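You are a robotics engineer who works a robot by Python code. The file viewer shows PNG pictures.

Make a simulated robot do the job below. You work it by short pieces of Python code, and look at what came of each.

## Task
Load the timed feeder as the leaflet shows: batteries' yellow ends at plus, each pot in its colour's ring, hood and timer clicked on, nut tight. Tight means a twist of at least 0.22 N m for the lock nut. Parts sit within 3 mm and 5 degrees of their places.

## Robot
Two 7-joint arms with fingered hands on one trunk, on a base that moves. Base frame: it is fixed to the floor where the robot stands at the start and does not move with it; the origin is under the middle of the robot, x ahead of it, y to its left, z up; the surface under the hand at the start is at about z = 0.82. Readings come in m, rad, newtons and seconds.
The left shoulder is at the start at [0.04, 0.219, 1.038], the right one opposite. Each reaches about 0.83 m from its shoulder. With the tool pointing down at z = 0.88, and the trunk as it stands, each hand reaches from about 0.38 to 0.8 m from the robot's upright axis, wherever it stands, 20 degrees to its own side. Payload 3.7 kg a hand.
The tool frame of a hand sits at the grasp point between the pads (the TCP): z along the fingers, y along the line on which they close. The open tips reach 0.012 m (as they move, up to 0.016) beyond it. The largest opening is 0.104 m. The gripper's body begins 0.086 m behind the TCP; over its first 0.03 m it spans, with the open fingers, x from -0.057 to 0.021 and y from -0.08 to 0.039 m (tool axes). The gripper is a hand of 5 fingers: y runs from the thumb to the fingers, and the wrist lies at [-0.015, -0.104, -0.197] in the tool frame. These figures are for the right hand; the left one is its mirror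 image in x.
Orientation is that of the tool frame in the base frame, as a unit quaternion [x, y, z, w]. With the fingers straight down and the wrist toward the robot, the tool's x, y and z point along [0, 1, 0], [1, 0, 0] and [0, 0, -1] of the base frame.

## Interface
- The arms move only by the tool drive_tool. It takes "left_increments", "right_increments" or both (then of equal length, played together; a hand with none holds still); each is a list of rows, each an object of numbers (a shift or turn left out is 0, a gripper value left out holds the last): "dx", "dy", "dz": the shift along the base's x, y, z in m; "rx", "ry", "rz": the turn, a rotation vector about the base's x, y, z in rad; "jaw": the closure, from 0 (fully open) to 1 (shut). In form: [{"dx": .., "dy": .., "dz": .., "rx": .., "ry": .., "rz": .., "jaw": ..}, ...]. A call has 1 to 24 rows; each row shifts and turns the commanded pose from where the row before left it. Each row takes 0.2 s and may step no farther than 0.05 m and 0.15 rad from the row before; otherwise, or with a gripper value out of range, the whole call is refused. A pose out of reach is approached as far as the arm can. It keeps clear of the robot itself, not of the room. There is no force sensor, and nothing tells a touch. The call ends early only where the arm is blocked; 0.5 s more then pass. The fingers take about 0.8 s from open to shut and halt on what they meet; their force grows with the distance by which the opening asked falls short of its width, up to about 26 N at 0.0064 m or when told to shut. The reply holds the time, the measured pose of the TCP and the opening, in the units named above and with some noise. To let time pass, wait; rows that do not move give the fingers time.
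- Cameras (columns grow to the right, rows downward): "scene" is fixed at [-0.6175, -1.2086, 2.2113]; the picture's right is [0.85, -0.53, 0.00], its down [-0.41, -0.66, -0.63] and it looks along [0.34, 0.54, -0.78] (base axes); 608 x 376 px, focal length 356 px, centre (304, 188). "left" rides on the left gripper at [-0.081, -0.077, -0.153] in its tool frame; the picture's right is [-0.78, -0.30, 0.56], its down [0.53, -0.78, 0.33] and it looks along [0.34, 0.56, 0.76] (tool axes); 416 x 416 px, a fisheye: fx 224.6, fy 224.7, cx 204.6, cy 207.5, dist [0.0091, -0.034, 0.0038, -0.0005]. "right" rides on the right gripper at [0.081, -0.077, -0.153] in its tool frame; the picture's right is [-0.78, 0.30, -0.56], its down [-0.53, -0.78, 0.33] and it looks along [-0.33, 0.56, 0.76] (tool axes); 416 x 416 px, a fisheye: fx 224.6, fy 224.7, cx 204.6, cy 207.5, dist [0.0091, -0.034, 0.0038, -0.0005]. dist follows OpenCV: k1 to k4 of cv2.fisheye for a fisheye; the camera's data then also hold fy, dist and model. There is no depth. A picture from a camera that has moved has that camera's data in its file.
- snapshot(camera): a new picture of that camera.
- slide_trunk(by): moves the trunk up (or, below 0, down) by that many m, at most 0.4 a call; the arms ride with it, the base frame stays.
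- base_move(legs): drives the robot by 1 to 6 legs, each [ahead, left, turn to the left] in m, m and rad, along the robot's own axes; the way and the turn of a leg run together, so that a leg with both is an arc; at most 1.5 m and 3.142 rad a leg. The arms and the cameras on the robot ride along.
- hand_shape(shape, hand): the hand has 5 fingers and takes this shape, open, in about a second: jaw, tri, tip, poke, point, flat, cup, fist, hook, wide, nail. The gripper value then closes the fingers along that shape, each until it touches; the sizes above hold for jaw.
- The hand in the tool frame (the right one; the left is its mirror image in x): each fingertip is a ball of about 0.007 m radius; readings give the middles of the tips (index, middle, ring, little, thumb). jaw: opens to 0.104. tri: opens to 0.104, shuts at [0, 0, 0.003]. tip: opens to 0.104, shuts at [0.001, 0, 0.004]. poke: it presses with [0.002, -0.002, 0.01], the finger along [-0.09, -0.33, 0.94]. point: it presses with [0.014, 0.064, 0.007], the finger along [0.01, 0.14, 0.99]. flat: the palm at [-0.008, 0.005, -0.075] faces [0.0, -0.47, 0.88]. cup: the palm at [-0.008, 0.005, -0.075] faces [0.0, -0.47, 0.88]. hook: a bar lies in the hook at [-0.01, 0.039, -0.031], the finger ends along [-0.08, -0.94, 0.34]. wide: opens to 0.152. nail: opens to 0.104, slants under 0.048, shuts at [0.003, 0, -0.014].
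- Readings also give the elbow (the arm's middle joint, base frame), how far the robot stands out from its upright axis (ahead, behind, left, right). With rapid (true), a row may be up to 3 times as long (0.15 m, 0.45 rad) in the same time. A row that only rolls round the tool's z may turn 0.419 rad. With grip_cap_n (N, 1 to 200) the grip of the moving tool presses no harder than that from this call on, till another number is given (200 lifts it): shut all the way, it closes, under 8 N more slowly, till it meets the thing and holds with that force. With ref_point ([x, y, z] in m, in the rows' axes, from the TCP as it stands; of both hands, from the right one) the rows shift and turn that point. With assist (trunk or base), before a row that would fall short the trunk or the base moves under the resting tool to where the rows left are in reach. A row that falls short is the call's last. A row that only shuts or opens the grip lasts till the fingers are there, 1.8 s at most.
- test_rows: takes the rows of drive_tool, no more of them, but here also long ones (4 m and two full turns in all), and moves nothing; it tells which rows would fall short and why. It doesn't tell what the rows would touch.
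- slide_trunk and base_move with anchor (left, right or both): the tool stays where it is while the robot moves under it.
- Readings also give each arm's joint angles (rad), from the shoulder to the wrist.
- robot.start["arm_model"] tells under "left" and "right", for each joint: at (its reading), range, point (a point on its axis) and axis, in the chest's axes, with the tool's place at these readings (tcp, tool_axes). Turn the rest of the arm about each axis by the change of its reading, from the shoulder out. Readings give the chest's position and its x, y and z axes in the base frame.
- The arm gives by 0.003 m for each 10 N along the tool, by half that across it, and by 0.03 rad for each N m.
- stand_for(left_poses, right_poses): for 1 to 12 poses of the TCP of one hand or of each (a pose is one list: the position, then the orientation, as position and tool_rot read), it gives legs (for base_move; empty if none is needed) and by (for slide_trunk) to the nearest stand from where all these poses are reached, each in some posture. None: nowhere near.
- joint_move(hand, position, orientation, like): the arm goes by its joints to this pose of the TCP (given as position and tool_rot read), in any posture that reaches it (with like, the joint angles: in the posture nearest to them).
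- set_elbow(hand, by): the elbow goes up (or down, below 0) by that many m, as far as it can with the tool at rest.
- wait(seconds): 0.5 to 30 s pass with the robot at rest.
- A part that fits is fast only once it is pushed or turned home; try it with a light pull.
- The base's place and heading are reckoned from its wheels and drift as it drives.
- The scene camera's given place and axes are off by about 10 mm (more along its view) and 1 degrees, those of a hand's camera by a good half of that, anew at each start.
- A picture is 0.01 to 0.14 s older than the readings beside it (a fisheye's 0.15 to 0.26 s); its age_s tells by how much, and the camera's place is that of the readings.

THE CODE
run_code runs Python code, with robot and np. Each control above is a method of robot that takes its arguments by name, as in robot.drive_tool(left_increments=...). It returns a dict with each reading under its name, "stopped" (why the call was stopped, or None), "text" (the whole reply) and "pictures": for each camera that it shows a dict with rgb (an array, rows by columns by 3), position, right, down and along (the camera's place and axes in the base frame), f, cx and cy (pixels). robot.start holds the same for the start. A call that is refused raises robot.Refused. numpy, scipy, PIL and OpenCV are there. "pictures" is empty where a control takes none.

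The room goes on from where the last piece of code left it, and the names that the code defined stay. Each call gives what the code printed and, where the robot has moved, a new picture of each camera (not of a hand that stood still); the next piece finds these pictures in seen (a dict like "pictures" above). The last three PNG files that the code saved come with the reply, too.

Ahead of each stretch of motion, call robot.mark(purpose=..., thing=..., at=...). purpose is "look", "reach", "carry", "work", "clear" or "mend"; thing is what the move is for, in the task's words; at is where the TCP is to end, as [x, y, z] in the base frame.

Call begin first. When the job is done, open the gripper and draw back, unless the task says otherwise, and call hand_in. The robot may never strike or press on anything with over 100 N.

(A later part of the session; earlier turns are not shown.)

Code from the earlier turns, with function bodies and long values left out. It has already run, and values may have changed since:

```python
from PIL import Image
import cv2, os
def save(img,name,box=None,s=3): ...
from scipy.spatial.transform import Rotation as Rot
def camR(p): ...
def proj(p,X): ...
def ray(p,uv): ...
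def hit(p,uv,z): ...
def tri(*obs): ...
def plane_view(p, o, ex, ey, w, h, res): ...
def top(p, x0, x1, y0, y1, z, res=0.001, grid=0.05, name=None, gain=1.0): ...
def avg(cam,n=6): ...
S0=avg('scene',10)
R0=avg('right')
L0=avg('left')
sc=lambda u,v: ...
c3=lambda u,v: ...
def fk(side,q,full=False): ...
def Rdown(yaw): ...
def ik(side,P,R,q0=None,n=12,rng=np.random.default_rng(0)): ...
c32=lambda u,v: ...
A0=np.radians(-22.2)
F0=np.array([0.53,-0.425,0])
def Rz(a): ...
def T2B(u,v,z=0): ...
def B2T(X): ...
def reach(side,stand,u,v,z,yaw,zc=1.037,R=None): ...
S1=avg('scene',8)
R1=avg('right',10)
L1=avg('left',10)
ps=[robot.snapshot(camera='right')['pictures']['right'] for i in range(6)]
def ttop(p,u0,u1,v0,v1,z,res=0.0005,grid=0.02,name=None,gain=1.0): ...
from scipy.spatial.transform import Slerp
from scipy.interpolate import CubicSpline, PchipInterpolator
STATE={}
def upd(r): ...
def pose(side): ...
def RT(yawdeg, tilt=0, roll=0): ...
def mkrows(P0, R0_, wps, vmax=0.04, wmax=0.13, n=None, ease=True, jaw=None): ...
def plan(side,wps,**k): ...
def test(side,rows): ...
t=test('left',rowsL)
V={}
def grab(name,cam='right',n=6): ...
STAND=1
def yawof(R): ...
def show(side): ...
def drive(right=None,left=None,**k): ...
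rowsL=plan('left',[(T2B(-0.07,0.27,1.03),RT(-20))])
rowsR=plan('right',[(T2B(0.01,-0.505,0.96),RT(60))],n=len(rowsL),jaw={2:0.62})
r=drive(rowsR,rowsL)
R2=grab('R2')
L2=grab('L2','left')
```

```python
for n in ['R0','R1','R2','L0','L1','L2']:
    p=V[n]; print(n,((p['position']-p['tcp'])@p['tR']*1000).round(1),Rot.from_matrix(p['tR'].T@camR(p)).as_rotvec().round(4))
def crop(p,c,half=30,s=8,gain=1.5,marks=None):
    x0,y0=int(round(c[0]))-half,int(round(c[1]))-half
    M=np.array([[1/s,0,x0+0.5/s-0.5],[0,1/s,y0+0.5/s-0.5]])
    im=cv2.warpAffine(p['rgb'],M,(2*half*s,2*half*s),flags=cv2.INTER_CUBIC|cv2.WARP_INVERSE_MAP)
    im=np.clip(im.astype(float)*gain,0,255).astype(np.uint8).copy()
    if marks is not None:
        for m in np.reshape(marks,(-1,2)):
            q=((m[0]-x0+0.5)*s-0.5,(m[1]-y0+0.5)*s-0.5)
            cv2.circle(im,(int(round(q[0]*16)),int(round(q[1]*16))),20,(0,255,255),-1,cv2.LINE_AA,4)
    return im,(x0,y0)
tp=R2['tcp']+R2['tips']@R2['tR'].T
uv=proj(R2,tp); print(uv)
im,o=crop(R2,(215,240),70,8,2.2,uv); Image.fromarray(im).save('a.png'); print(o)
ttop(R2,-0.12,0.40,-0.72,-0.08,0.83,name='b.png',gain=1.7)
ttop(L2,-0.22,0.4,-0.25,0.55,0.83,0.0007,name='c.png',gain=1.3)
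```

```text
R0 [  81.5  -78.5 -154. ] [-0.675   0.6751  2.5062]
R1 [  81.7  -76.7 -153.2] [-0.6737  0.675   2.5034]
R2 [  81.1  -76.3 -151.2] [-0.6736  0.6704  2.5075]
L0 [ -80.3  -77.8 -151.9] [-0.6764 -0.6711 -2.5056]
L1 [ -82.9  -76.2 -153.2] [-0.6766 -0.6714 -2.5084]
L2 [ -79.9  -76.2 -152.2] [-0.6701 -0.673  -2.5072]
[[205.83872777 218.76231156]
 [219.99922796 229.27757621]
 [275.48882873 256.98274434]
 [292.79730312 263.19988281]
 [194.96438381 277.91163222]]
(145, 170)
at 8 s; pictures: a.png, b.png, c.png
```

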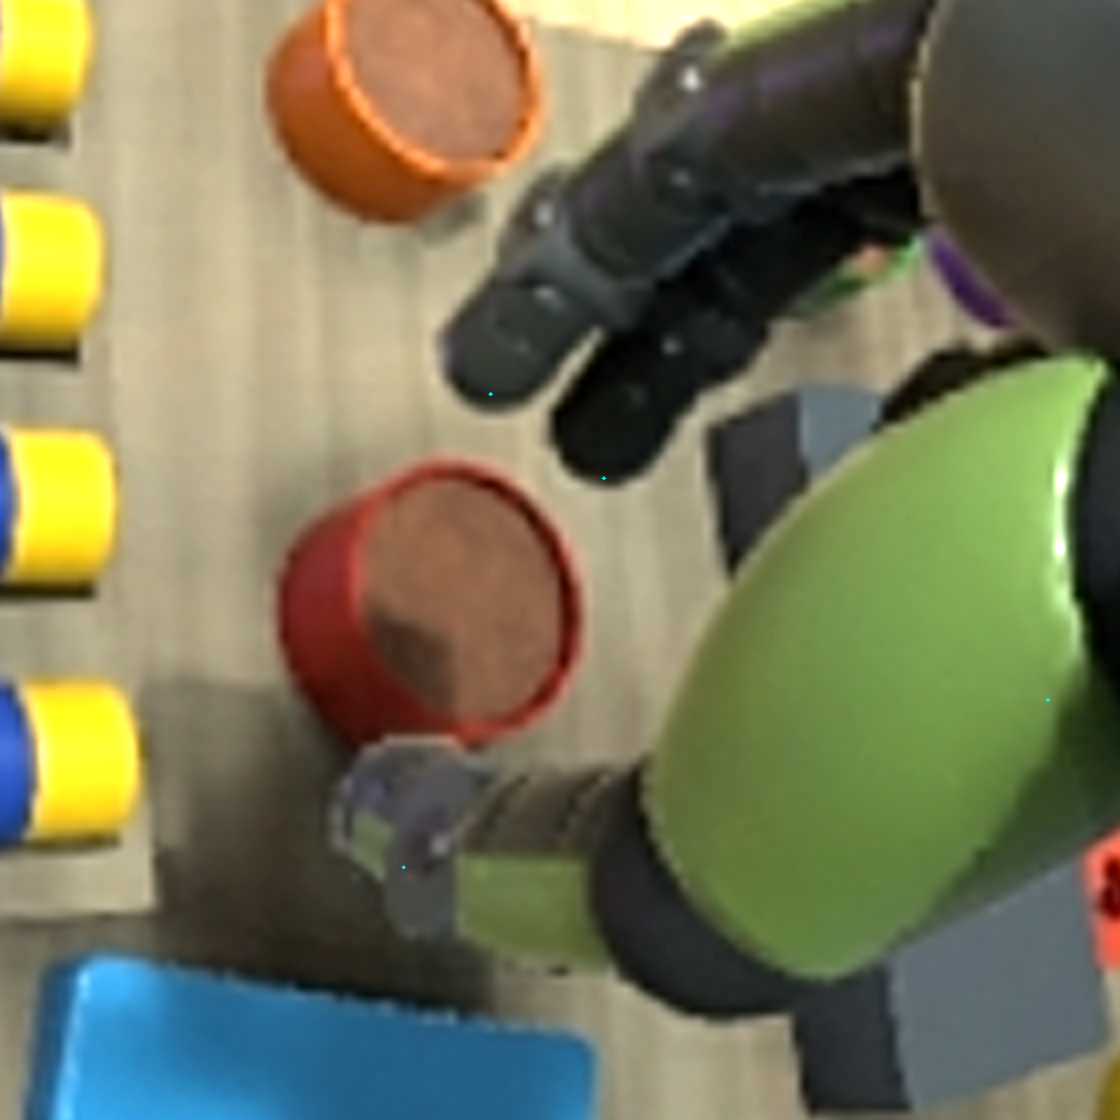

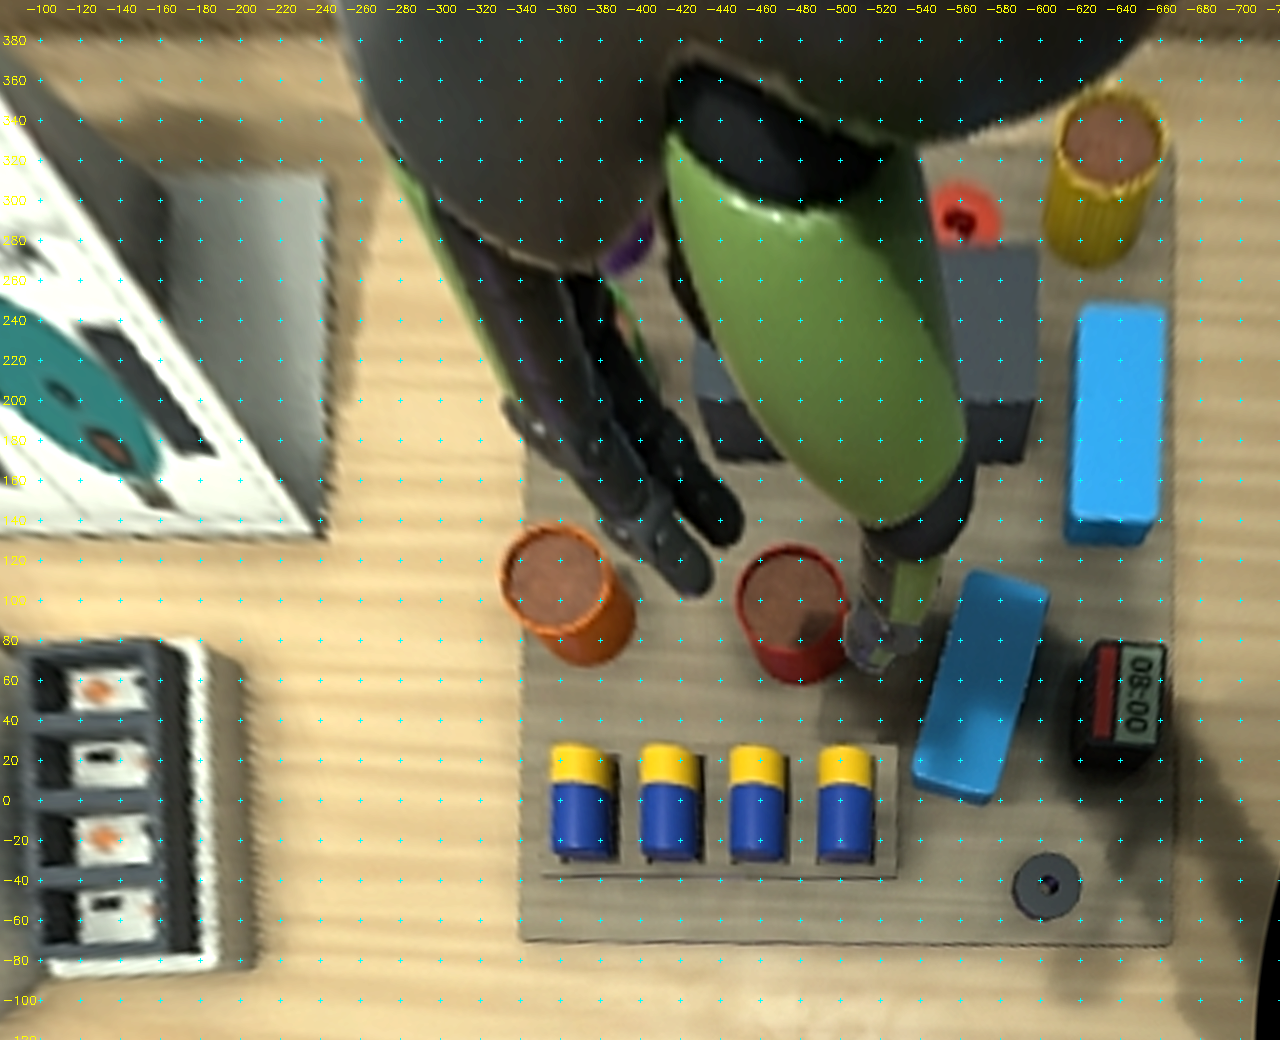

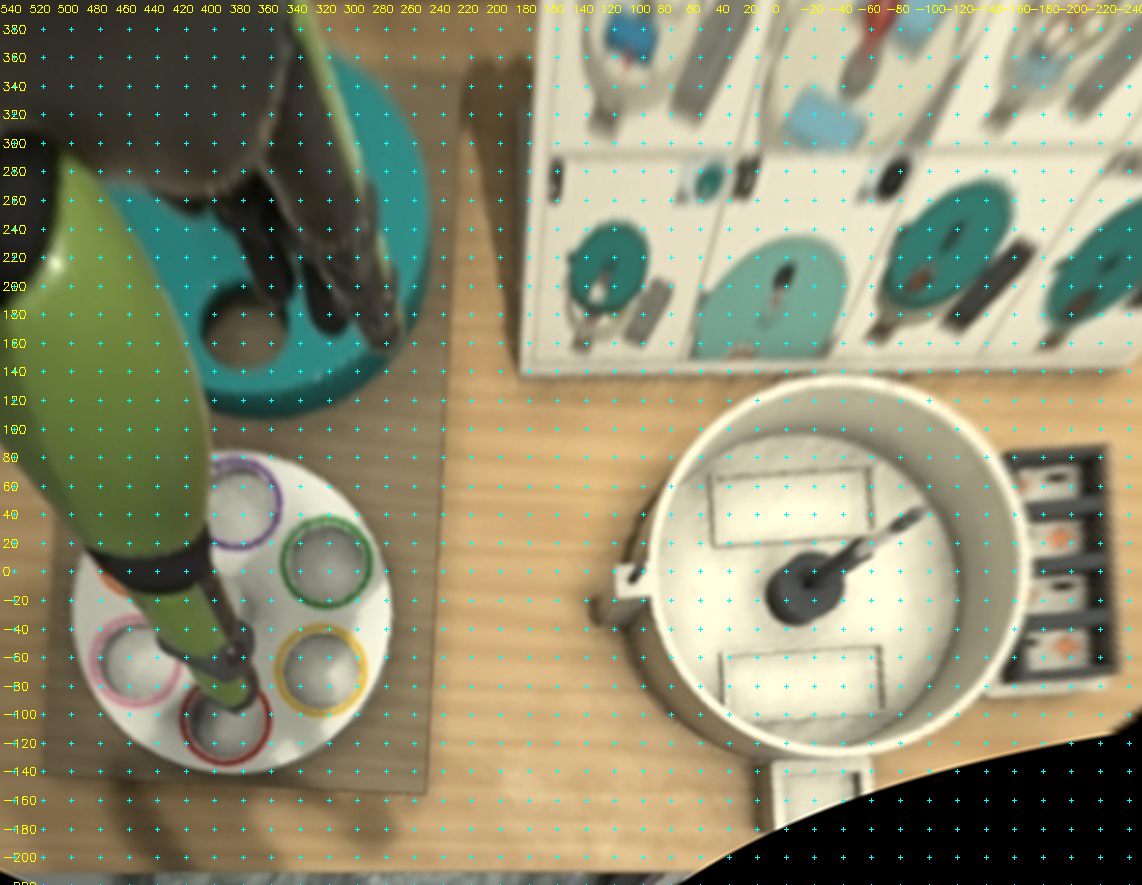

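```python
from scipy.ndimage import map_coordinates, gaussian_filter
PAR={}; PRI={}; OBS={}
def addpar(n,v,s,force=False):
    v=np.atleast_1d(np.array(v,float))
    if n not in PAR or force: PAR[n]=v.copy(); PRI[n]=(v.copy(),np.ones(len(v))*np.array(s,float))
class Tr(dict):
    def __init__(s,d): super().__init__(d); s.used=set()
    def __getitem__(s,k): s.used.add(k); return dict.__getitem__(s,k)
def rv(v): return cv2.Rodrigues(np.asarray(v,float))[0]
addpar('cam_right',np.zeros(6),[.005]*3+[.01]*3); addpar('cam_left',np.zeros(6),[.005]*3+[.01]*3); addpar('cam_scene',np.zeros(6),[.015]*3+[.02]*3)
addpar('stand0',np.zeros(3),[.01,.01,.01]); addpar('stand1',np.zeros(3),1e-6)
RA=Rz(A0)
VN=[.0003]*3+[.001]*3
def cview(n,par=None):
    # corrected camera in the TABLE frame
    par=PAR if par is None else par
    p=V[n]; c=par['cam_'+p['cam']]; R=camR(p); pos=p['position']
    if p['cam']!='scene':
        if 'vn_'+n not in PAR: addpar('vn_'+n,np.zeros(6),VN); par['vn_'+n]=PAR['vn_'+n]
        c=c+par['vn_'+n]
    pos=pos+R@c[:3]; R=R@rv(c[3:])
    pos=(pos-F0)@RA; R=RA.T@R
    if p['cam']!='scene':
        s=par['stand%d'%p['stand']]; Rs=rv([0,0,s[2]]); pos=Rs@pos+np.array([s[0],s[1],0]); R=Rs@R
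    q=dict(p); q['position']=pos; q['right'],q['down'],q['along']=R.T
    return q
def resid(o,par):
    if o.get('raw'): return o['raw'](par)
    c=cview(o['view'],par); X=o['fn'](par,c)[o['idx']]
    return ((proj(c,X)-o['uv'])*o['n']).sum(1)/o['sig']
def solve(free=None,keys=None,iters=5,verbose=True,cauchy=2.0):
    obs={k:o for k,o in OBS.items() if (keys is None or keys(k)) and (o.get('raw') or len(o['idx']))}
    for o in obs.values():
        if o.get('view'): cview(o['view'])
    use={}
    for k,o in obs.items():
        t=Tr(PAR); resid(o,t); use[k]=[n for n in t.used if free is None or free(n)]
    obs={k:o for k,o in obs.items() if use[k]}
    names=sorted({n for k in obs for n in use[k]}); off={}; N=0
    for n in names: off[n]=N; N+=len(PAR[n])
    for it in range(iters):
        Hh=np.zeros((N,N)); g=np.zeros(N)
        for k,o in obs.items():
            r=resid(o,PAR); w=o.get('w',1.0)/(1+(r/cauchy)**2); cols=[];J=[]
            for n in use[k]:
                for i in range(len(PAR[n])):
                    if PRI[n][1][i]<=1e-6: continue
                    old=PAR[n][i]; PAR[n][i]=old+1e-6; J.append((resid(o,PAR)-r)/1e-6); PAR[n][i]=old; cols.append(off[n]+i)
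            if not cols: continue
            J=np.array(J).T; Hh[np.ix_(cols,cols)]+=J.T@(J*w[:,None]); g[cols]+=J.T@(w*r)
        for n in names:
            m,s=PRI[n]; sl=np.arange(off[n],off[n]+len(m)); Hh[sl,sl]+=1/s**2; g[sl]+=(PAR[n]-m)/s**2
        d=-np.linalg.solve(Hh,g)
        for n in names: PAR[n]+=d[off[n]:off[n]+len(PAR[n])]
        if np.abs(d).max()<2e-5: break
    C=np.sqrt(np.diag(np.linalg.inv(Hh)))
    global SD
    SD={n:C[off[n]:off[n]+len(PAR[n])] for n in names}
    if verbose:
        rr=np.concatenate([resid(o,PAR) for o in obs.values()]); print('n',len(rr),'median|r|',np.median(np.abs(rr)).round(2),'out',(np.abs(rr)>3).mean().round(3))
def pp(*ns):
    for n in ns: print(n,(PAR[n]*1000).round(1),'+-',(SD[n]*1000).round(1) if n in SD else '')
def addpt(view,name,uv,sig=0.5,fn=None):
    if fn is None: fn=(lambda par,c,name=name:par[name][None,:3])
    OBS[(view,name)]=dict(view=view,fn=fn,idx=np.array([0,0]),uv=np.array([uv,uv],float),n=np.eye(2),sig=sig)
HANDPOLY={'right':np.array([(205,185),(228,170),(262,156),(290,155),(340,190),(385,225),(416,222),(416,416),(355,390),(326,350),(322,322),(300,300),(288,272),(250,296),(222,300),(205,290),(222,268),(228,250),(250,228),(232,215),(215,205)])}
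HANDPOLY['left']=HANDPOLY['right']*[-1,1]+[412,10]
def handmask(n):
    p=V[n]; m=np.zeros(p['rgb'].shape[:2],np.uint8)
    if p['cam']=='scene': return m
    cv2.fillPoly(m,[HANDPOLY[p['cam']].astype(np.int32)],1)
    if 'tips' in p:
        uv=proj(p,p['tcp']+p['tips']@p['tR'].T); uv=uv+([0,-5] if p['cam']=='right' else [0,4])
    else: uv=np.array([(218,190),(232,198),(246,206),(268,210),(183,308)]); uv=uv if p['cam']=='right' else uv*[-1,1]+[410,9]
    roots=np.array([(265,175),(270,185),(275,195),(280,205),(235,280)]); roots=roots if p['cam']=='right' else roots*[-1,1]+[412,9]
    for i,(a,b) in enumerate(zip(uv,roots)):
        cv2.line(m,tuple(int(x) for x in a),tuple(int(x) for x in b),1,22 if i<4 else 30)
    yy,xx=np.mgrid[:416,:416]; m[np.hypot(xx-p['cx'],yy-p['cy'])>228]=1
    return m
def edges(view,name,fn,w=3,sel=None,pol=0,thr=5,sig=0.35,chan=None,mask=True,ridge=0,step=2.0):
    # fn gives a polyline (N,3); pol: +1 brighter along the left normal, -1 darker; ridge: +1 bright line, -1 dark line
    c=cview(view); X=fn(PAR,c); uv=proj(c,X); t=np.gradient(uv,axis=0); L=np.linalg.norm(t,axis=1); t/=np.maximum(L,1e-9)[:,None]
    nn=np.stack([t[:,1],-t[:,0]],1)
    p=V[view]
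    if 'sm' not in p: p['sm']=np.stack([gaussian_filter(p['rgb'][...,i].astype(float),0.5) for i in range(3)],0); p['mask']=handmask(view)
    Hh,Ww=p['mask'].shape
    ok=(uv[:,0]>w+1)&(uv[:,0]<Ww-w-2)&(uv[:,1]>w+1)&(uv[:,1]<Hh-w-2)&(L<30)
    if sel is not None: ok&=sel(X,c) if callable(sel) else sel
    idx=np.where(ok)[0]
    if mask and len(idx): idx=idx[p['mask'][uv[idx,1].round().astype(int),uv[idx,0].round().astype(int)]==0]
    keep=[];last=None
    for i in idx:
        if last is None or np.linalg.norm(uv[i]-last)>=step: keep.append(i); last=uv[i]
    idx=np.array(keep,int)
    if len(idx)==0: OBS.pop((view,name),None); return 0
    s=np.arange(-w-1,w+1.01,0.25)
    pr=0
    for a in (-0.8,0,0.8):
        Q=uv[idx,None,:]+s[None,:,None]*nn[idx,None,:]+a*t[idx,None,:]
        pr=pr+np.stack([map_coordinates(p['sm'][i],[Q[...,1],Q[...,0]],order=3,mode='nearest',prefilter=True) for i in range(3)],-1)/3
    if chan is not None: pr=(pr@np.array(chan,float))[...,None]
    if ridge:
        G=ridge*(2*pr[:,4:-4]-pr[:,:-8]-pr[:,8:]).mean(-1); ss=s[4:-4]
    else:
        D=(pr[:,6:-2]-pr[:,2:-6]); ss=s[4:-4]
        G=pol*D.mean(-1) if pol else np.sqrt((D**2).mean(-1))
    j=G.argmax(1); good=(j>0)&(j<len(ss)-1)&(G.max(1)>thr); j=np.clip(j,1,len(ss)-2); r=np.arange(len(j))
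    a,b,cc=G[r,j-1],G[r,j],G[r,j+1]; off=ss[j]+0.25*0.5*(a-cc)/np.minimum(a-2*b+cc,-1e-9)
    idx=idx[good]; off=off[good]
    OBS[(view,name)]=dict(view=view,fn=fn,idx=idx,uv=uv[idx]+off[:,None]*nn[idx],n=nn[idx],sig=sig,w=min(1,12/max(len(idx),1))**0.5)
    return len(idx)
def overlay(view,center=None,half=60,s=8,gain=1.6,name=None,extra=None,obs=True,keys=None):
    c=cview(view)
    if center is None: center=(208,208); half=208; s=3
    elif len(center)==3: center=proj(c,np.array(center))
    im,(x0,y0)=crop(V[view],center,half,s,gain)
    f=lambda q:(int(round(((q[0]-x0+.5)*s-.5)*16)),int(round(((q[1]-y0+.5)*s-.5)*16)))
    if obs:
      for k,o in OBS.items():
        if o.get('view')!=view or o.get('raw') or (keys and not keys(k)): continue
        uv=proj(c,o['fn'](PAR,c))[o['idx']]
        for a,b in zip(uv,o['uv']):
            cv2.circle(im,f(b),18,(255,0,255),-1,cv2.LINE_AA,4); cv2.circle(im,f(a),12,(0,255,0),-1,cv2.LINE_AA,4)
    for X in extra or []:
        uv=proj(c,X)
        for a in np.reshape(uv,(-1,2)): 
            if a[0]>-500: cv2.circle(im,f(a),12,(0,255,255),-1,cv2.LINE_AA,4)
    if name: Image.fromarray(im).save(name)
    return im
def mosaic(ims,name,cols=2):
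    h=max(i.shape[0] for i in ims); w=max(i.shape[1] for i in ims); rows=(len(ims)+cols-1)//cols
    M=np.zeros((rows*h,cols*w,3),np.uint8)
    for k,i in enumerate(ims): M[k//cols*h:k//cols*h+i.shape[0],k%cols*w:k%cols*w+i.shape[1]]=i
    Image.fromarray(M).save(name)
# rough manual points (3x picture coordinates)
man={'lfTL':{'R0':(798,143),'L1':(263,362),'R2':(811,24)},
 'lfTR':{'R0':(1078,540),'L1':(822,12),'R1':(648,73),'R2':(1013,259)},
 'lfBR':{'L1':(1021,529),'R1':(325,355),'R2':(607,380)},
 'lfBL':{'R0':(529,345),'L0':(1012,295),'R1':(157,103),'R2':(562,112)},
 'matNL':{'R0':(774,980),'R1':(139,626),'R2':(284,453)},
 'matNR':{'R0':(920,1135),'R1':(509,1064),'R2':(328,1167)},
 'matFL':{'L1':(1069,265),'R1':(582,388)},
 'm2NR':{'R0':(183,396),'L0':(1038,719),'L1':(413,1002),'R2':(328,16)},
 'm2NL':{'R0':(98,187),'L0':(619,759)},
 'plus1':{'L1':(899,703),'R1':(169,301),'R2':(496,250)},
 'plus3':{'L1':(918,835),'R1':(82,346),'R2':(401,222)},
 'plus2':{'L1':(957,757),'R1':(138,342)},
 'plus4':{'L1':(975,895),'R1':(49,392)},
 'sptop':{'R0':(625,547),'L1':(597,837),'R2':(470,55)}}
for n,d in man.items():
    X,e=tri(*[(cview(v),c3(*uv)) for v,uv in d.items()]); addpar(n,X,1.0)
    for v,uv in d.items(): addpt(v,n,c3(*uv),0.7)
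solve(); pp('cam_right','cam_left','stand0',*man)
for v in ['R0','R1','R2','L0','L1']: print(v,{k[1]:(resid(o,PAR)*o['sig']).round(1).tolist() for k,o in OBS.items() if k[0]==v})
```

```text
n 82 median|r| 0.23 out 0.0
cam_right [-1.6  5.6 -6.6  4.   1.9 -6.3] +- [2.9 2.5 3.1 5.3 4.6 5.4]
cam_left [-0.3 -1.8  4.  -3.  -1.8  8.2] +- [3.5 3.2 3.5 6.8 5.4 5.5]
stand0 [-0.9  1.8 -3.1] +- [3.7 4.9 3.7]
lfTL [ 288.2  191.5 1085.5] +- [6.2 7.6 4.8]
lfTR [ 288.6 -233.7 1085.4] +- [4.1 3.7 4.2]
lfBR [ 137.6 -231.   824.8] +- [3.  3.4 5.6]
lfBL [138.6 190.1 821.9] +- [5.1 7.  6.1]
matNL [ -73.9 -342.8  824.9] +- [2.1 2.6 5.6]
matNR [ -72.2 -677.3  820.9] +- [2.5 3.9 7.9]
matFL [ 338.8 -343.8  823.4] +- [6.4 3.4 7.3]
m2NR [-157.6  260.9  821.2] +- [5.2 7.6 5.6]
m2NL [-142.1  530.2  821.9] +- [ 7.3 11.6  8.6]
plus1 [  47.2 -141.   835.4] +- [2.9 4.  5.5]
plus3 [ -26.2 -145.4  835.6] +- [2.8 3.9 5.4]
plus2 [  10.9 -170.5  841. ] +- [2.8 3.7 6. ]
plus4 [ -61.2 -174.6  839.1] +- [2.7 3.7 5.9]
sptop [-20.2  -1.6 920.8] +- [3.4 5.1 4.9]
R0 {'lfTL': [-0.1, -0.1], 'lfTR': [-0.3, -0.1], 'lfBL': [0.2, 0.2], 'matNL': [0.1, 0.1], 'matNR': [0.0, 0.2], 'm2NR': [-0.3, 0.5], 'm2NL': [-0.2, -0.0], 'sptop': [-0.4, 0.2]}
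R1 {'lfTR': [0.1, 0.3], 'lfBR': [-0.1, -0.2], 'lfBL': [-0.4, -0.2], 'matNL': [-0.4, -0.3], 'matNR': [-0.0, -0.1], 'matFL': [-0.1, 0.1], 'plus1': [0.4, 0.6], 'plus3': [0.0, -0.5], 'plus2': [0.6, -0.1], 'plus4': [0.2, -0.0]}
R2 {'lfTL': [0.4, -0.7], 'lfTR': [0.1, -0.4], 'lfBR': [0.2, 0.2], 'lfBL': [-0.2, 0.2], 'matNL': [0.1, 0.4], 'matNR': [0.0, 0.0], 'm2NR': [-0.1, 0.1], 'plus1': [0.1, -0.4], 'plus3': [-0.0, 0.4], 'sptop': [0.2, -0.8]}
L0 {'lfBL': [-0.3, -0.2], 'm2NR': [-0.1, -0.5], 'm2NL': [0.0, -0.1]}
L1 {'lfTL': [0.5, 0.1], 'lfTR': [0.1, -0.0], 'lfBR': [0.0, 0.1], 'matFL': [-0.0, -0.1], 'm2NR': [-0.4, 0.2], 'plus1': [-0.1, 0.1], 'plus3': [0.1, 0.2], 'plus2': [-0.0, 0.4], 'plus4': [-0.0, 0.1], 'sptop': [0.2, -0.3]}
at 8 s; pictures: none, as the robot has not moved
```

```python
addpar('leaf',[0.2885,-0.021,1.0855,0.0,np.arctan2(0.262,0.15),0.0],[1,1e-6,1,1,1,1e-6])  # origin, yaw, slope
def leafax(par):
    l=par['leaf']; Rr=rv([0,0,l[3]]); return l[:3],Rr@np.array([0,-1.,0]),Rr@np.array([-np.cos(l[4]),0,-np.sin(l[4])])
def leafpt(par,ab):
    o,e1,e2=leafax(par); return (o+ab[0]*e1+ab[1]*e2)[None]
PRI['leaf'][1][2]=1e-6
LEAFP=[(-0.16,0.085),(-0.06,0.085),(0.045,0.085),(0.15,0.085),(-0.16,0.175),(-0.06,0.175),(0.045,0.175),(0.15,0.175),(-0.16,0.255),(-0.06,0.255),(0.045,0.255),(0.15,0.255),(-0.11,0.045),(0.0,0.045),(0.1,0.045),(-0.11,0.13),(0.0,0.13),(0.1,0.13),(-0.11,0.215),(0.0,0.215),(0.1,0.215)]
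def leafpatch(view,ab,hw=0.032,res=0.001):
    c=cview(view); o,e1,e2=leafax(PAR); g=np.arange(-hw,hw,res); U,Vv=np.meshgrid(g,g)
    X=o+(ab[0]+U)[...,None]*e1+(ab[1]+Vv)[...,None]*e2; uv=proj(c,X).astype(np.float32)
    p=V[view]
    if 'mask' not in p: p['sm']=np.stack([gaussian_filter(p['rgb'][...,i].astype(float),0.5) for i in range(3)],0); p['mask']=handmask(view)
    if uv.min()<2 or uv.max()>413: return None
    if cv2.remap(p['mask'],uv[...,0],uv[...,1],cv2.INTER_NEAREST).mean()>0.0: return None
    im=cv2.remap(p['rgb'].mean(2).astype(np.float32),uv[...,0],uv[...,1],cv2.INTER_CUBIC)
    im=cv2.GaussianBlur(im,(0,0),2.0); return im-cv2.GaussianBlur(im,(0,0),8)
LREF={}
def leafmatch(views,refs=('L1','R0','L2','R2')):
    for i,ab in enumerate(LEAFP):
        n='lp%d'%i; addpar(n,ab,0.02)
        if i not in LREF:
            for rf in refs:
                t=leafpatch(rf,ab)
                if t is not None: LREF[i]=t; break
        if i not in LREF: continue
        for v in views:
            ab2=PAR[n].copy(); t=leafpatch(v,ab2)
            if t is None: continue
            M=np.eye(2,3,dtype=np.float32)
            try: cc,M=cv2.findTransformECC(LREF[i],t,M,cv2.MOTION_TRANSLATION,(3,60,1e-5),None,1)
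            except cv2.error: continue
            if cc<0.8: OBS.pop((v,n),None); continue
            uv=proj(cview(v),leafpt(PAR,ab2+M[:,2]*0.001))[0]
            addpt(v,n,uv,0.25,fn=lambda par,c,n=n:leafpt(par,par[n]))
allv=['R0','R1','R2','L0','L1','L2']
for k in range(2):
    leafmatch(allv); solve()
print({v:sum(1 for k in OBS if k[0]==v and k[1].startswith('lp')) for v in allv})
def seg(a,b,n=60): return np.linspace(a,b,n)
def frame2(f,P):
    P=np.asarray(P,float); return P@rv([0,0,f[2]]).T+np.array([f[0],f[1],0])
def circ(cu,cv_,z,r,n=160,a0=0,a1=2*np.pi):
    a=np.linspace(a0,a1,n); return np.stack([cu+r*np.cos(a),cv_+r*np.sin(a),np.full(n,z)],1)
addpar('fd',[-0.020,-0.002,np.radians(3)],[.02,.02,.1]); addpar('rim',[0.1135,0.878],.02)
rimfn=lambda par,c:frame2(par['fd'],circ(0,0,par['rim'][1],par['rim'][0],300))
ims=[overlay(v,(-0.02,-0.03,0.86),85,4,1.3,extra=[rimfn(PAR,None)],obs=False) for v in ['R0','L1','L2','R2']]
mosaic(ims,'a.png')
pp('cam_right','cam_left','stand0','leaf','matNL','matNR','sptop')
```

```text
n 240 median|r| 0.17 out 0.0
n 242 median|r| 0.15 out 0.0
{'R0': 12, 'R1': 11, 'R2': 21, 'L0': 1, 'L1': 16, 'L2': 19}
cam_right [-0.9  5.9 -4.9  3.5  4.2 -3.9] +- [2.1 1.8 2.3 2.9 2.2 2.1]
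cam_left [ 2.1 -3.6  4.5 -1.6  3.2 10.6] +- [2.1 1.6 2.2 2.8 2.9 2.1]
stand0 [ 3.9 -2.6 -2.4] +- [1.2 1.2 2.9]
leaf [ 287.2  -21.  1085.5   -4.3 1044.3    0. ] +- [1.8 0.  0.  3.5 2.8 0. ]
matNL [ -71.6 -345.   828.5] +- [1.4 1.6 3.3]
matNR [ -71.1 -674.5  825.5] +- [2.1 2.9 5.1]
sptop [-18.1  -8.  923.5] +- [1.4 1.7 3. ]
at 8 s; pictures: a.png
```

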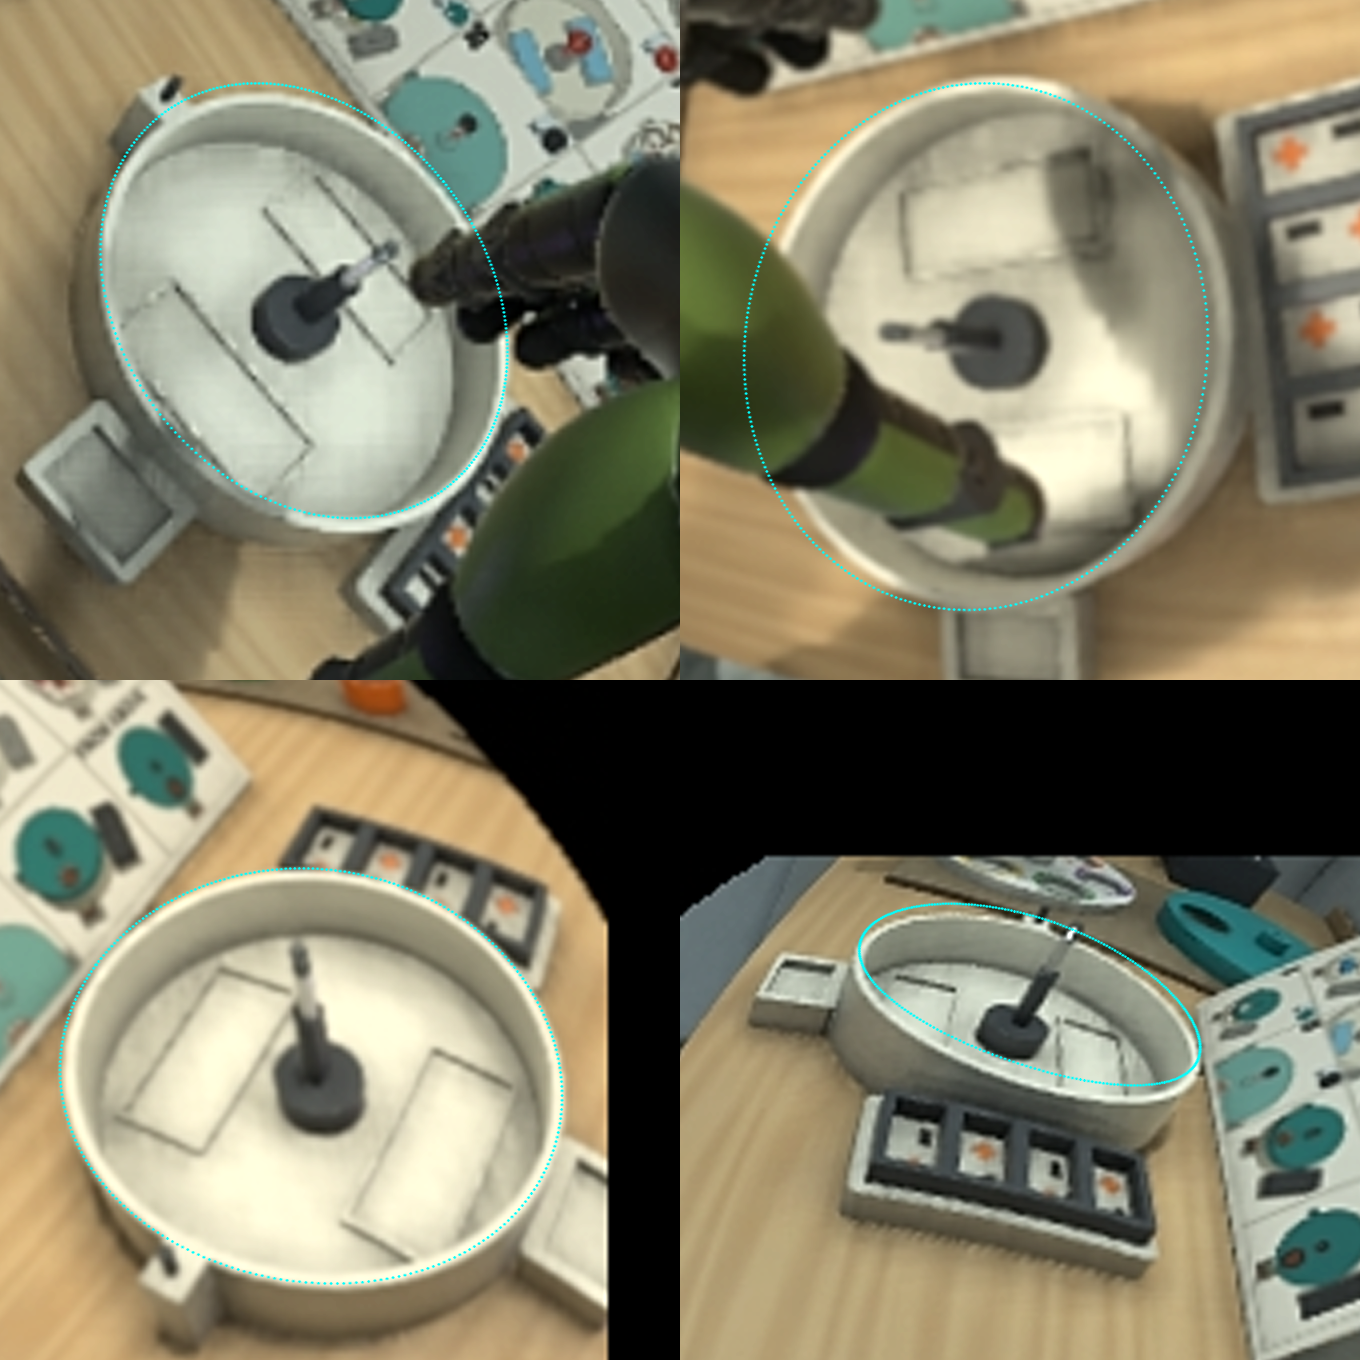

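```python
PAR['fd'][:2]=[-0.018,-0.008]; PAR['rim'][:]=[0.1105,0.874]
addpar('mat',[-0.0715,-0.345,0.0,0.33,0.41,0.827],[.02,.02,.05,.02,.02,.02])
def matpt(par,a,b,dz=0): m=par['mat']; return frame2(m[:3],[a*m[4],-b*m[3],m[5]+dz])
matfn={'matN':lambda par,c:seg(matpt(par,0,0.02,-0.0007),matpt(par,0,0.98,-0.0007),150),'matL':lambda par,c:seg(matpt(par,0.02,0,-0.0007),matpt(par,0.98,0,-0.0007),150),'matR':lambda par,c:seg(matpt(par,0.02,1,-0.0007),matpt(par,0.98,1,-0.0007),150)}
# fingertips as points
def addtip(view,i,uv,sig=0.7):
    p=V[view]; Xn=p['tips'][i]
    def fn(par,c,view=view,Xn=Xn):
        p=V[view]; Rt=camR(p)@CAMR[p['cam']].T; Pt=p['position']-Rt@CAMP[p['cam']]
        X=(Pt+Rt@Xn-F0)@RA; s=par['stand%d'%p['stand']]
        return (rv([0,0,s[2]])@X+np.array([s[0],s[1],0]))[None]
    addpt(view,'tip%d'%i,uv,sig,fn)
CAMP={'right':np.array([0.0812,-0.077,-0.1528]),'left':np.array([-0.0812,-0.077,-0.1528])}
CAMR={'right':rv([-0.6742,0.6728,2.5063]),'left':rv([-0.6742,-0.6728,-2.5063])}
for k in range(3):
    for v in ['R0','L1','L2','R2','L0','R1']: edges(v,'rim',rimfn,w=3 if k==0 else 2,ridge=1,thr=8)
    for v in ['R0','R1','R2','L1']:
        edges(v,'matN',matfn['matN'],w=2,ridge=-1,thr=5)
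    solve()
pp('cam_right','cam_left','stand0','leaf','fd','rim','mat','sptop')
c=cview('R2'); p=V['R2']; Rt=camR(p)@CAMR['right'].T; Pt=p['position']-Rt@CAMP['right']
tp=B2T(Pt+p['tips']@Rt.T); print(proj(c,tp))
mosaic([overlay('R2',(215,240),42,8,2.5,extra=[tp]),overlay('R2',(140,80),42,8,1.6),overlay('R0',(-0.02,-0.03,0.86),84,4,1.3),overlay('L1',(-0.02,-0.03,0.86),84,4,1.3)],'a.png')
```

```text
n 867 median|r| 0.25 out 0.035
n 928 median|r| 0.26 out 0.016
n 929 median|r| 0.26 out 0.015
cam_right [-3.   6.6 -4.9  5.5  6.7 -1.9] +- [1.7 1.3 2.2 1.9 1.5 1.7]
cam_left [ 0.5 -4.3  4.2 -3.8  3.8 13.1] +- [1.7 1.3 2.1 1.6 1.8 1.7]
stand0 [ 5.4 -2.  -4. ] +- [0.9 0.9 1.8]
leaf [ 287.1  -21.  1085.5   -2.3 1045.     0. ] +- [1.7 0.  0.  2.6 2.4 0. ]
fd [-18.3  -5.1  53.8] +- [ 0.8  0.8 97.7]
rim [113.4 870.1] +- [0.2 2.6]
mat [ -72.2 -346.9   -6.4  332.3  410.   824.8] +- [ 1.1 19.6  2.2 19.6 20.   3. ]
sptop [-18.3  -6.1 923.8] +- [1.3 1.3 2.9]
[[206.27162968 213.24327395]
 [219.91859345 223.67690108]
 [273.97622158 248.03353185]
 [290.7302719  254.14541071]
 [195.93260304 269.83584975]]
at 8 s; pictures: a.png
```

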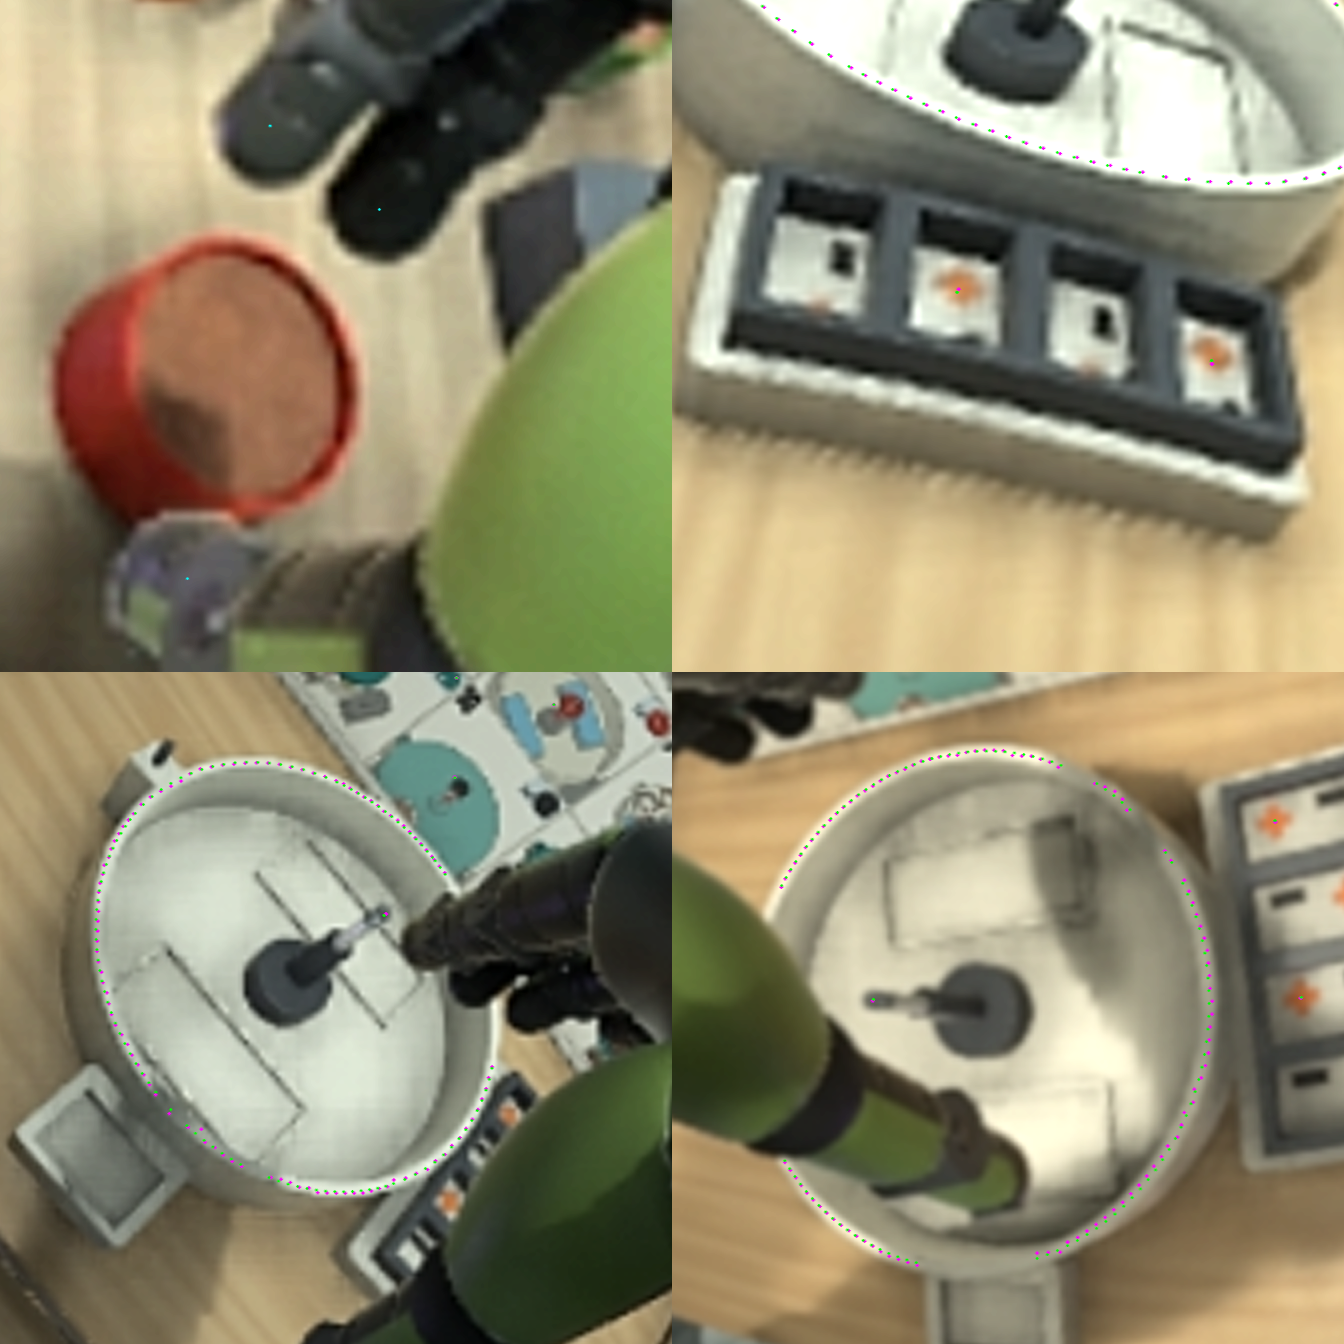

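```python
addtip('R2',0,(206.4,214.0)); addtip('R2',1,(220.2,223.6))
addpar('bdim',[0.013,0.025,0.008],[.002,.003,.005]); addpar('bz',[0.842],.01)
def cyl_sil(C,ax,r,l0,l1,cam,side,n=40):
    d=cam-C; d=d-ax*(d@ax); D=np.linalg.norm(d); e1=d/D; e2=np.cross(ax,e1)*side
    o=C+r*(e1*r/D+e2*np.sqrt(1-(r/D)**2)); return seg(o+ax*l0,o+ax*l1,n)
def cyl_arc(C,ax,r,l,cam,n=40,span=1.25,back=False):
    d=cam-C; d=d-ax*(d@ax); e1=d/np.linalg.norm(d); e2=np.cross(ax,e1); a=np.linspace(-span,span,n)+(np.pi if back else 0)
    return C+ax*l+r*(np.cos(a)[:,None]*e1+np.sin(a)[:,None]*e2)
def batfns(get):
    # get(par,c)-> centre, axis (to yellow)
    def sil(side): 
        def f(par,c): C,ax=get(par,c); return cyl_sil(C,ax,par['bdim'][0],-0.021,0.021,c['position'],side)
        return f
    def ring(par,c): C,ax=get(par,c); return cyl_arc(C,ax,par['bdim'][0],par['bdim'][2],c['position'])
    def end(sg):
        def f(par,c):
            C,ax=get(par,c); l=sg*par['bdim'][1]
            return cyl_arc(C,ax,par['bdim'][0]-0.0005,l,c['position'],span=0.9,back=((c['position']-C)@ax-l)*sg>0)
        return f
    return {'s1':sil(1),'s2':sil(-1),'ring':ring,'ey':end(1),'eb':end(-1)}
BF={}
for i,v in enumerate([-0.380,-0.422,-0.464,-0.506]):
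    n='b%d'%i; addpar(n,[-0.003,v,0],[.02,.02,.05])
    BF[n]=batfns(lambda par,c,n=n:(np.array([par[n][0],par[n][1],par['bz'][0]]),np.array([np.cos(par[n][2]),np.sin(par[n][2]),0])))
def fitbat(n,views,w):
    for v in views:
        for k,f in BF[n].items(): edges(v,n+k,f,w=w,chan=[-1,-0.0,1],thr=8,step=1.5)
for w in (4,3,2):
    for n in ['b0','b1','b2','b3']: fitbat(n,['R1','R2'],w)
    solve()
pp('cam_right','b0','b1','b2','b3','bz','bdim','mat','fd','rim')
mosaic([overlay('R2',(0,-0.443,0.84),75,4,1.6),overlay('R1',(0,-0.443,0.84),60,5,1.6)],'a.png')
def fview(view,u0,u1,v0,v1,z,res=0.00025,grid=0.01,gain=1.5,fr=None):
    c=cview(view); f=PAR['fd'] if fr is None else fr; Rr=rv([0,0,f[2]])
    im=plane_view(c,frame2(f,[u1,v1,z]),-Rr[:,1],-Rr[:,0],v1-v0,u1-u0,res)
    im=np.clip(im.astype(float)*gain,0,255).astype(np.uint8).copy()
    if grid:
        us=np.arange(np.ceil(u0/grid)*grid,u1,grid); vs=np.arange(np.ceil(v0/grid)*grid,v1,grid)
        for x in us:
            r=int(round((u1-x)/res)); cv2.putText(im,'%d'%round(x*1000),(2,r+4),cv2.FONT_HERSHEY_SIMPLEX,0.4,(255,255,0),1)
            for y in vs: cv2.drawMarker(im,(int(round((v1-y)/res)),r),(0,255,255),cv2.MARKER_CROSS,4,1)
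        for y in vs: cv2.putText(im,'%d'%round(y*1000),(int(round((v1-y)/res))-14,12),cv2.FONT_HERSHEY_SIMPLEX,0.35,(255,255,0),1)
    return im
mosaic([fview(v,-0.1,0.1,-0.21,-0.1,0.85,gain=2) for v in ['L1','R1','R2']],'b.png',3)
mosaic([fview(v,-0.1,0.1,-0.21,-0.1,0.837,gain=1.5) for v in ['L1','R1','R2']],'c.png',3)
```

```text
n 1265 median|r| 0.35 out 0.037
n 1310 median|r| 0.3 out 0.021
n 1381 median|r| 0.31 out 0.016
cam_right [-3.1  6.4 -3.9  5.6  6.8 -2.4] +- [0.6 0.6 1.6 1.7 1.5 1.4]
b0 [  -6.2 -382.4    9.4] +- [0.7 0.7 6.7]
b1 [  -6.3 -424.4    0.6] +- [0.7 0.6 6.1]
b2 [  -6.6 -466.5   -1.1] +- [0.7 0.5 5.8]
b3 [-6.800e+00 -5.086e+02  3.000e-01] +- [0.8 0.5 5.6]
bz [842.9] +- [1.1]
bdim [12.  21.4  4.2] +- [0.1 0.1 0.1]
mat [ -71.7 -343.7   -6.   329.6  410.   824.5] +- [ 0.9 19.8  1.8 19.9 20.   1.9]
fd [-17.9  -5.3  53.8] +- [ 0.7  0.7 97.7]
rim [113.3 869.6] +- [0.2 1.1]
at 8 s; pictures: a.png, b.png, c.png
```

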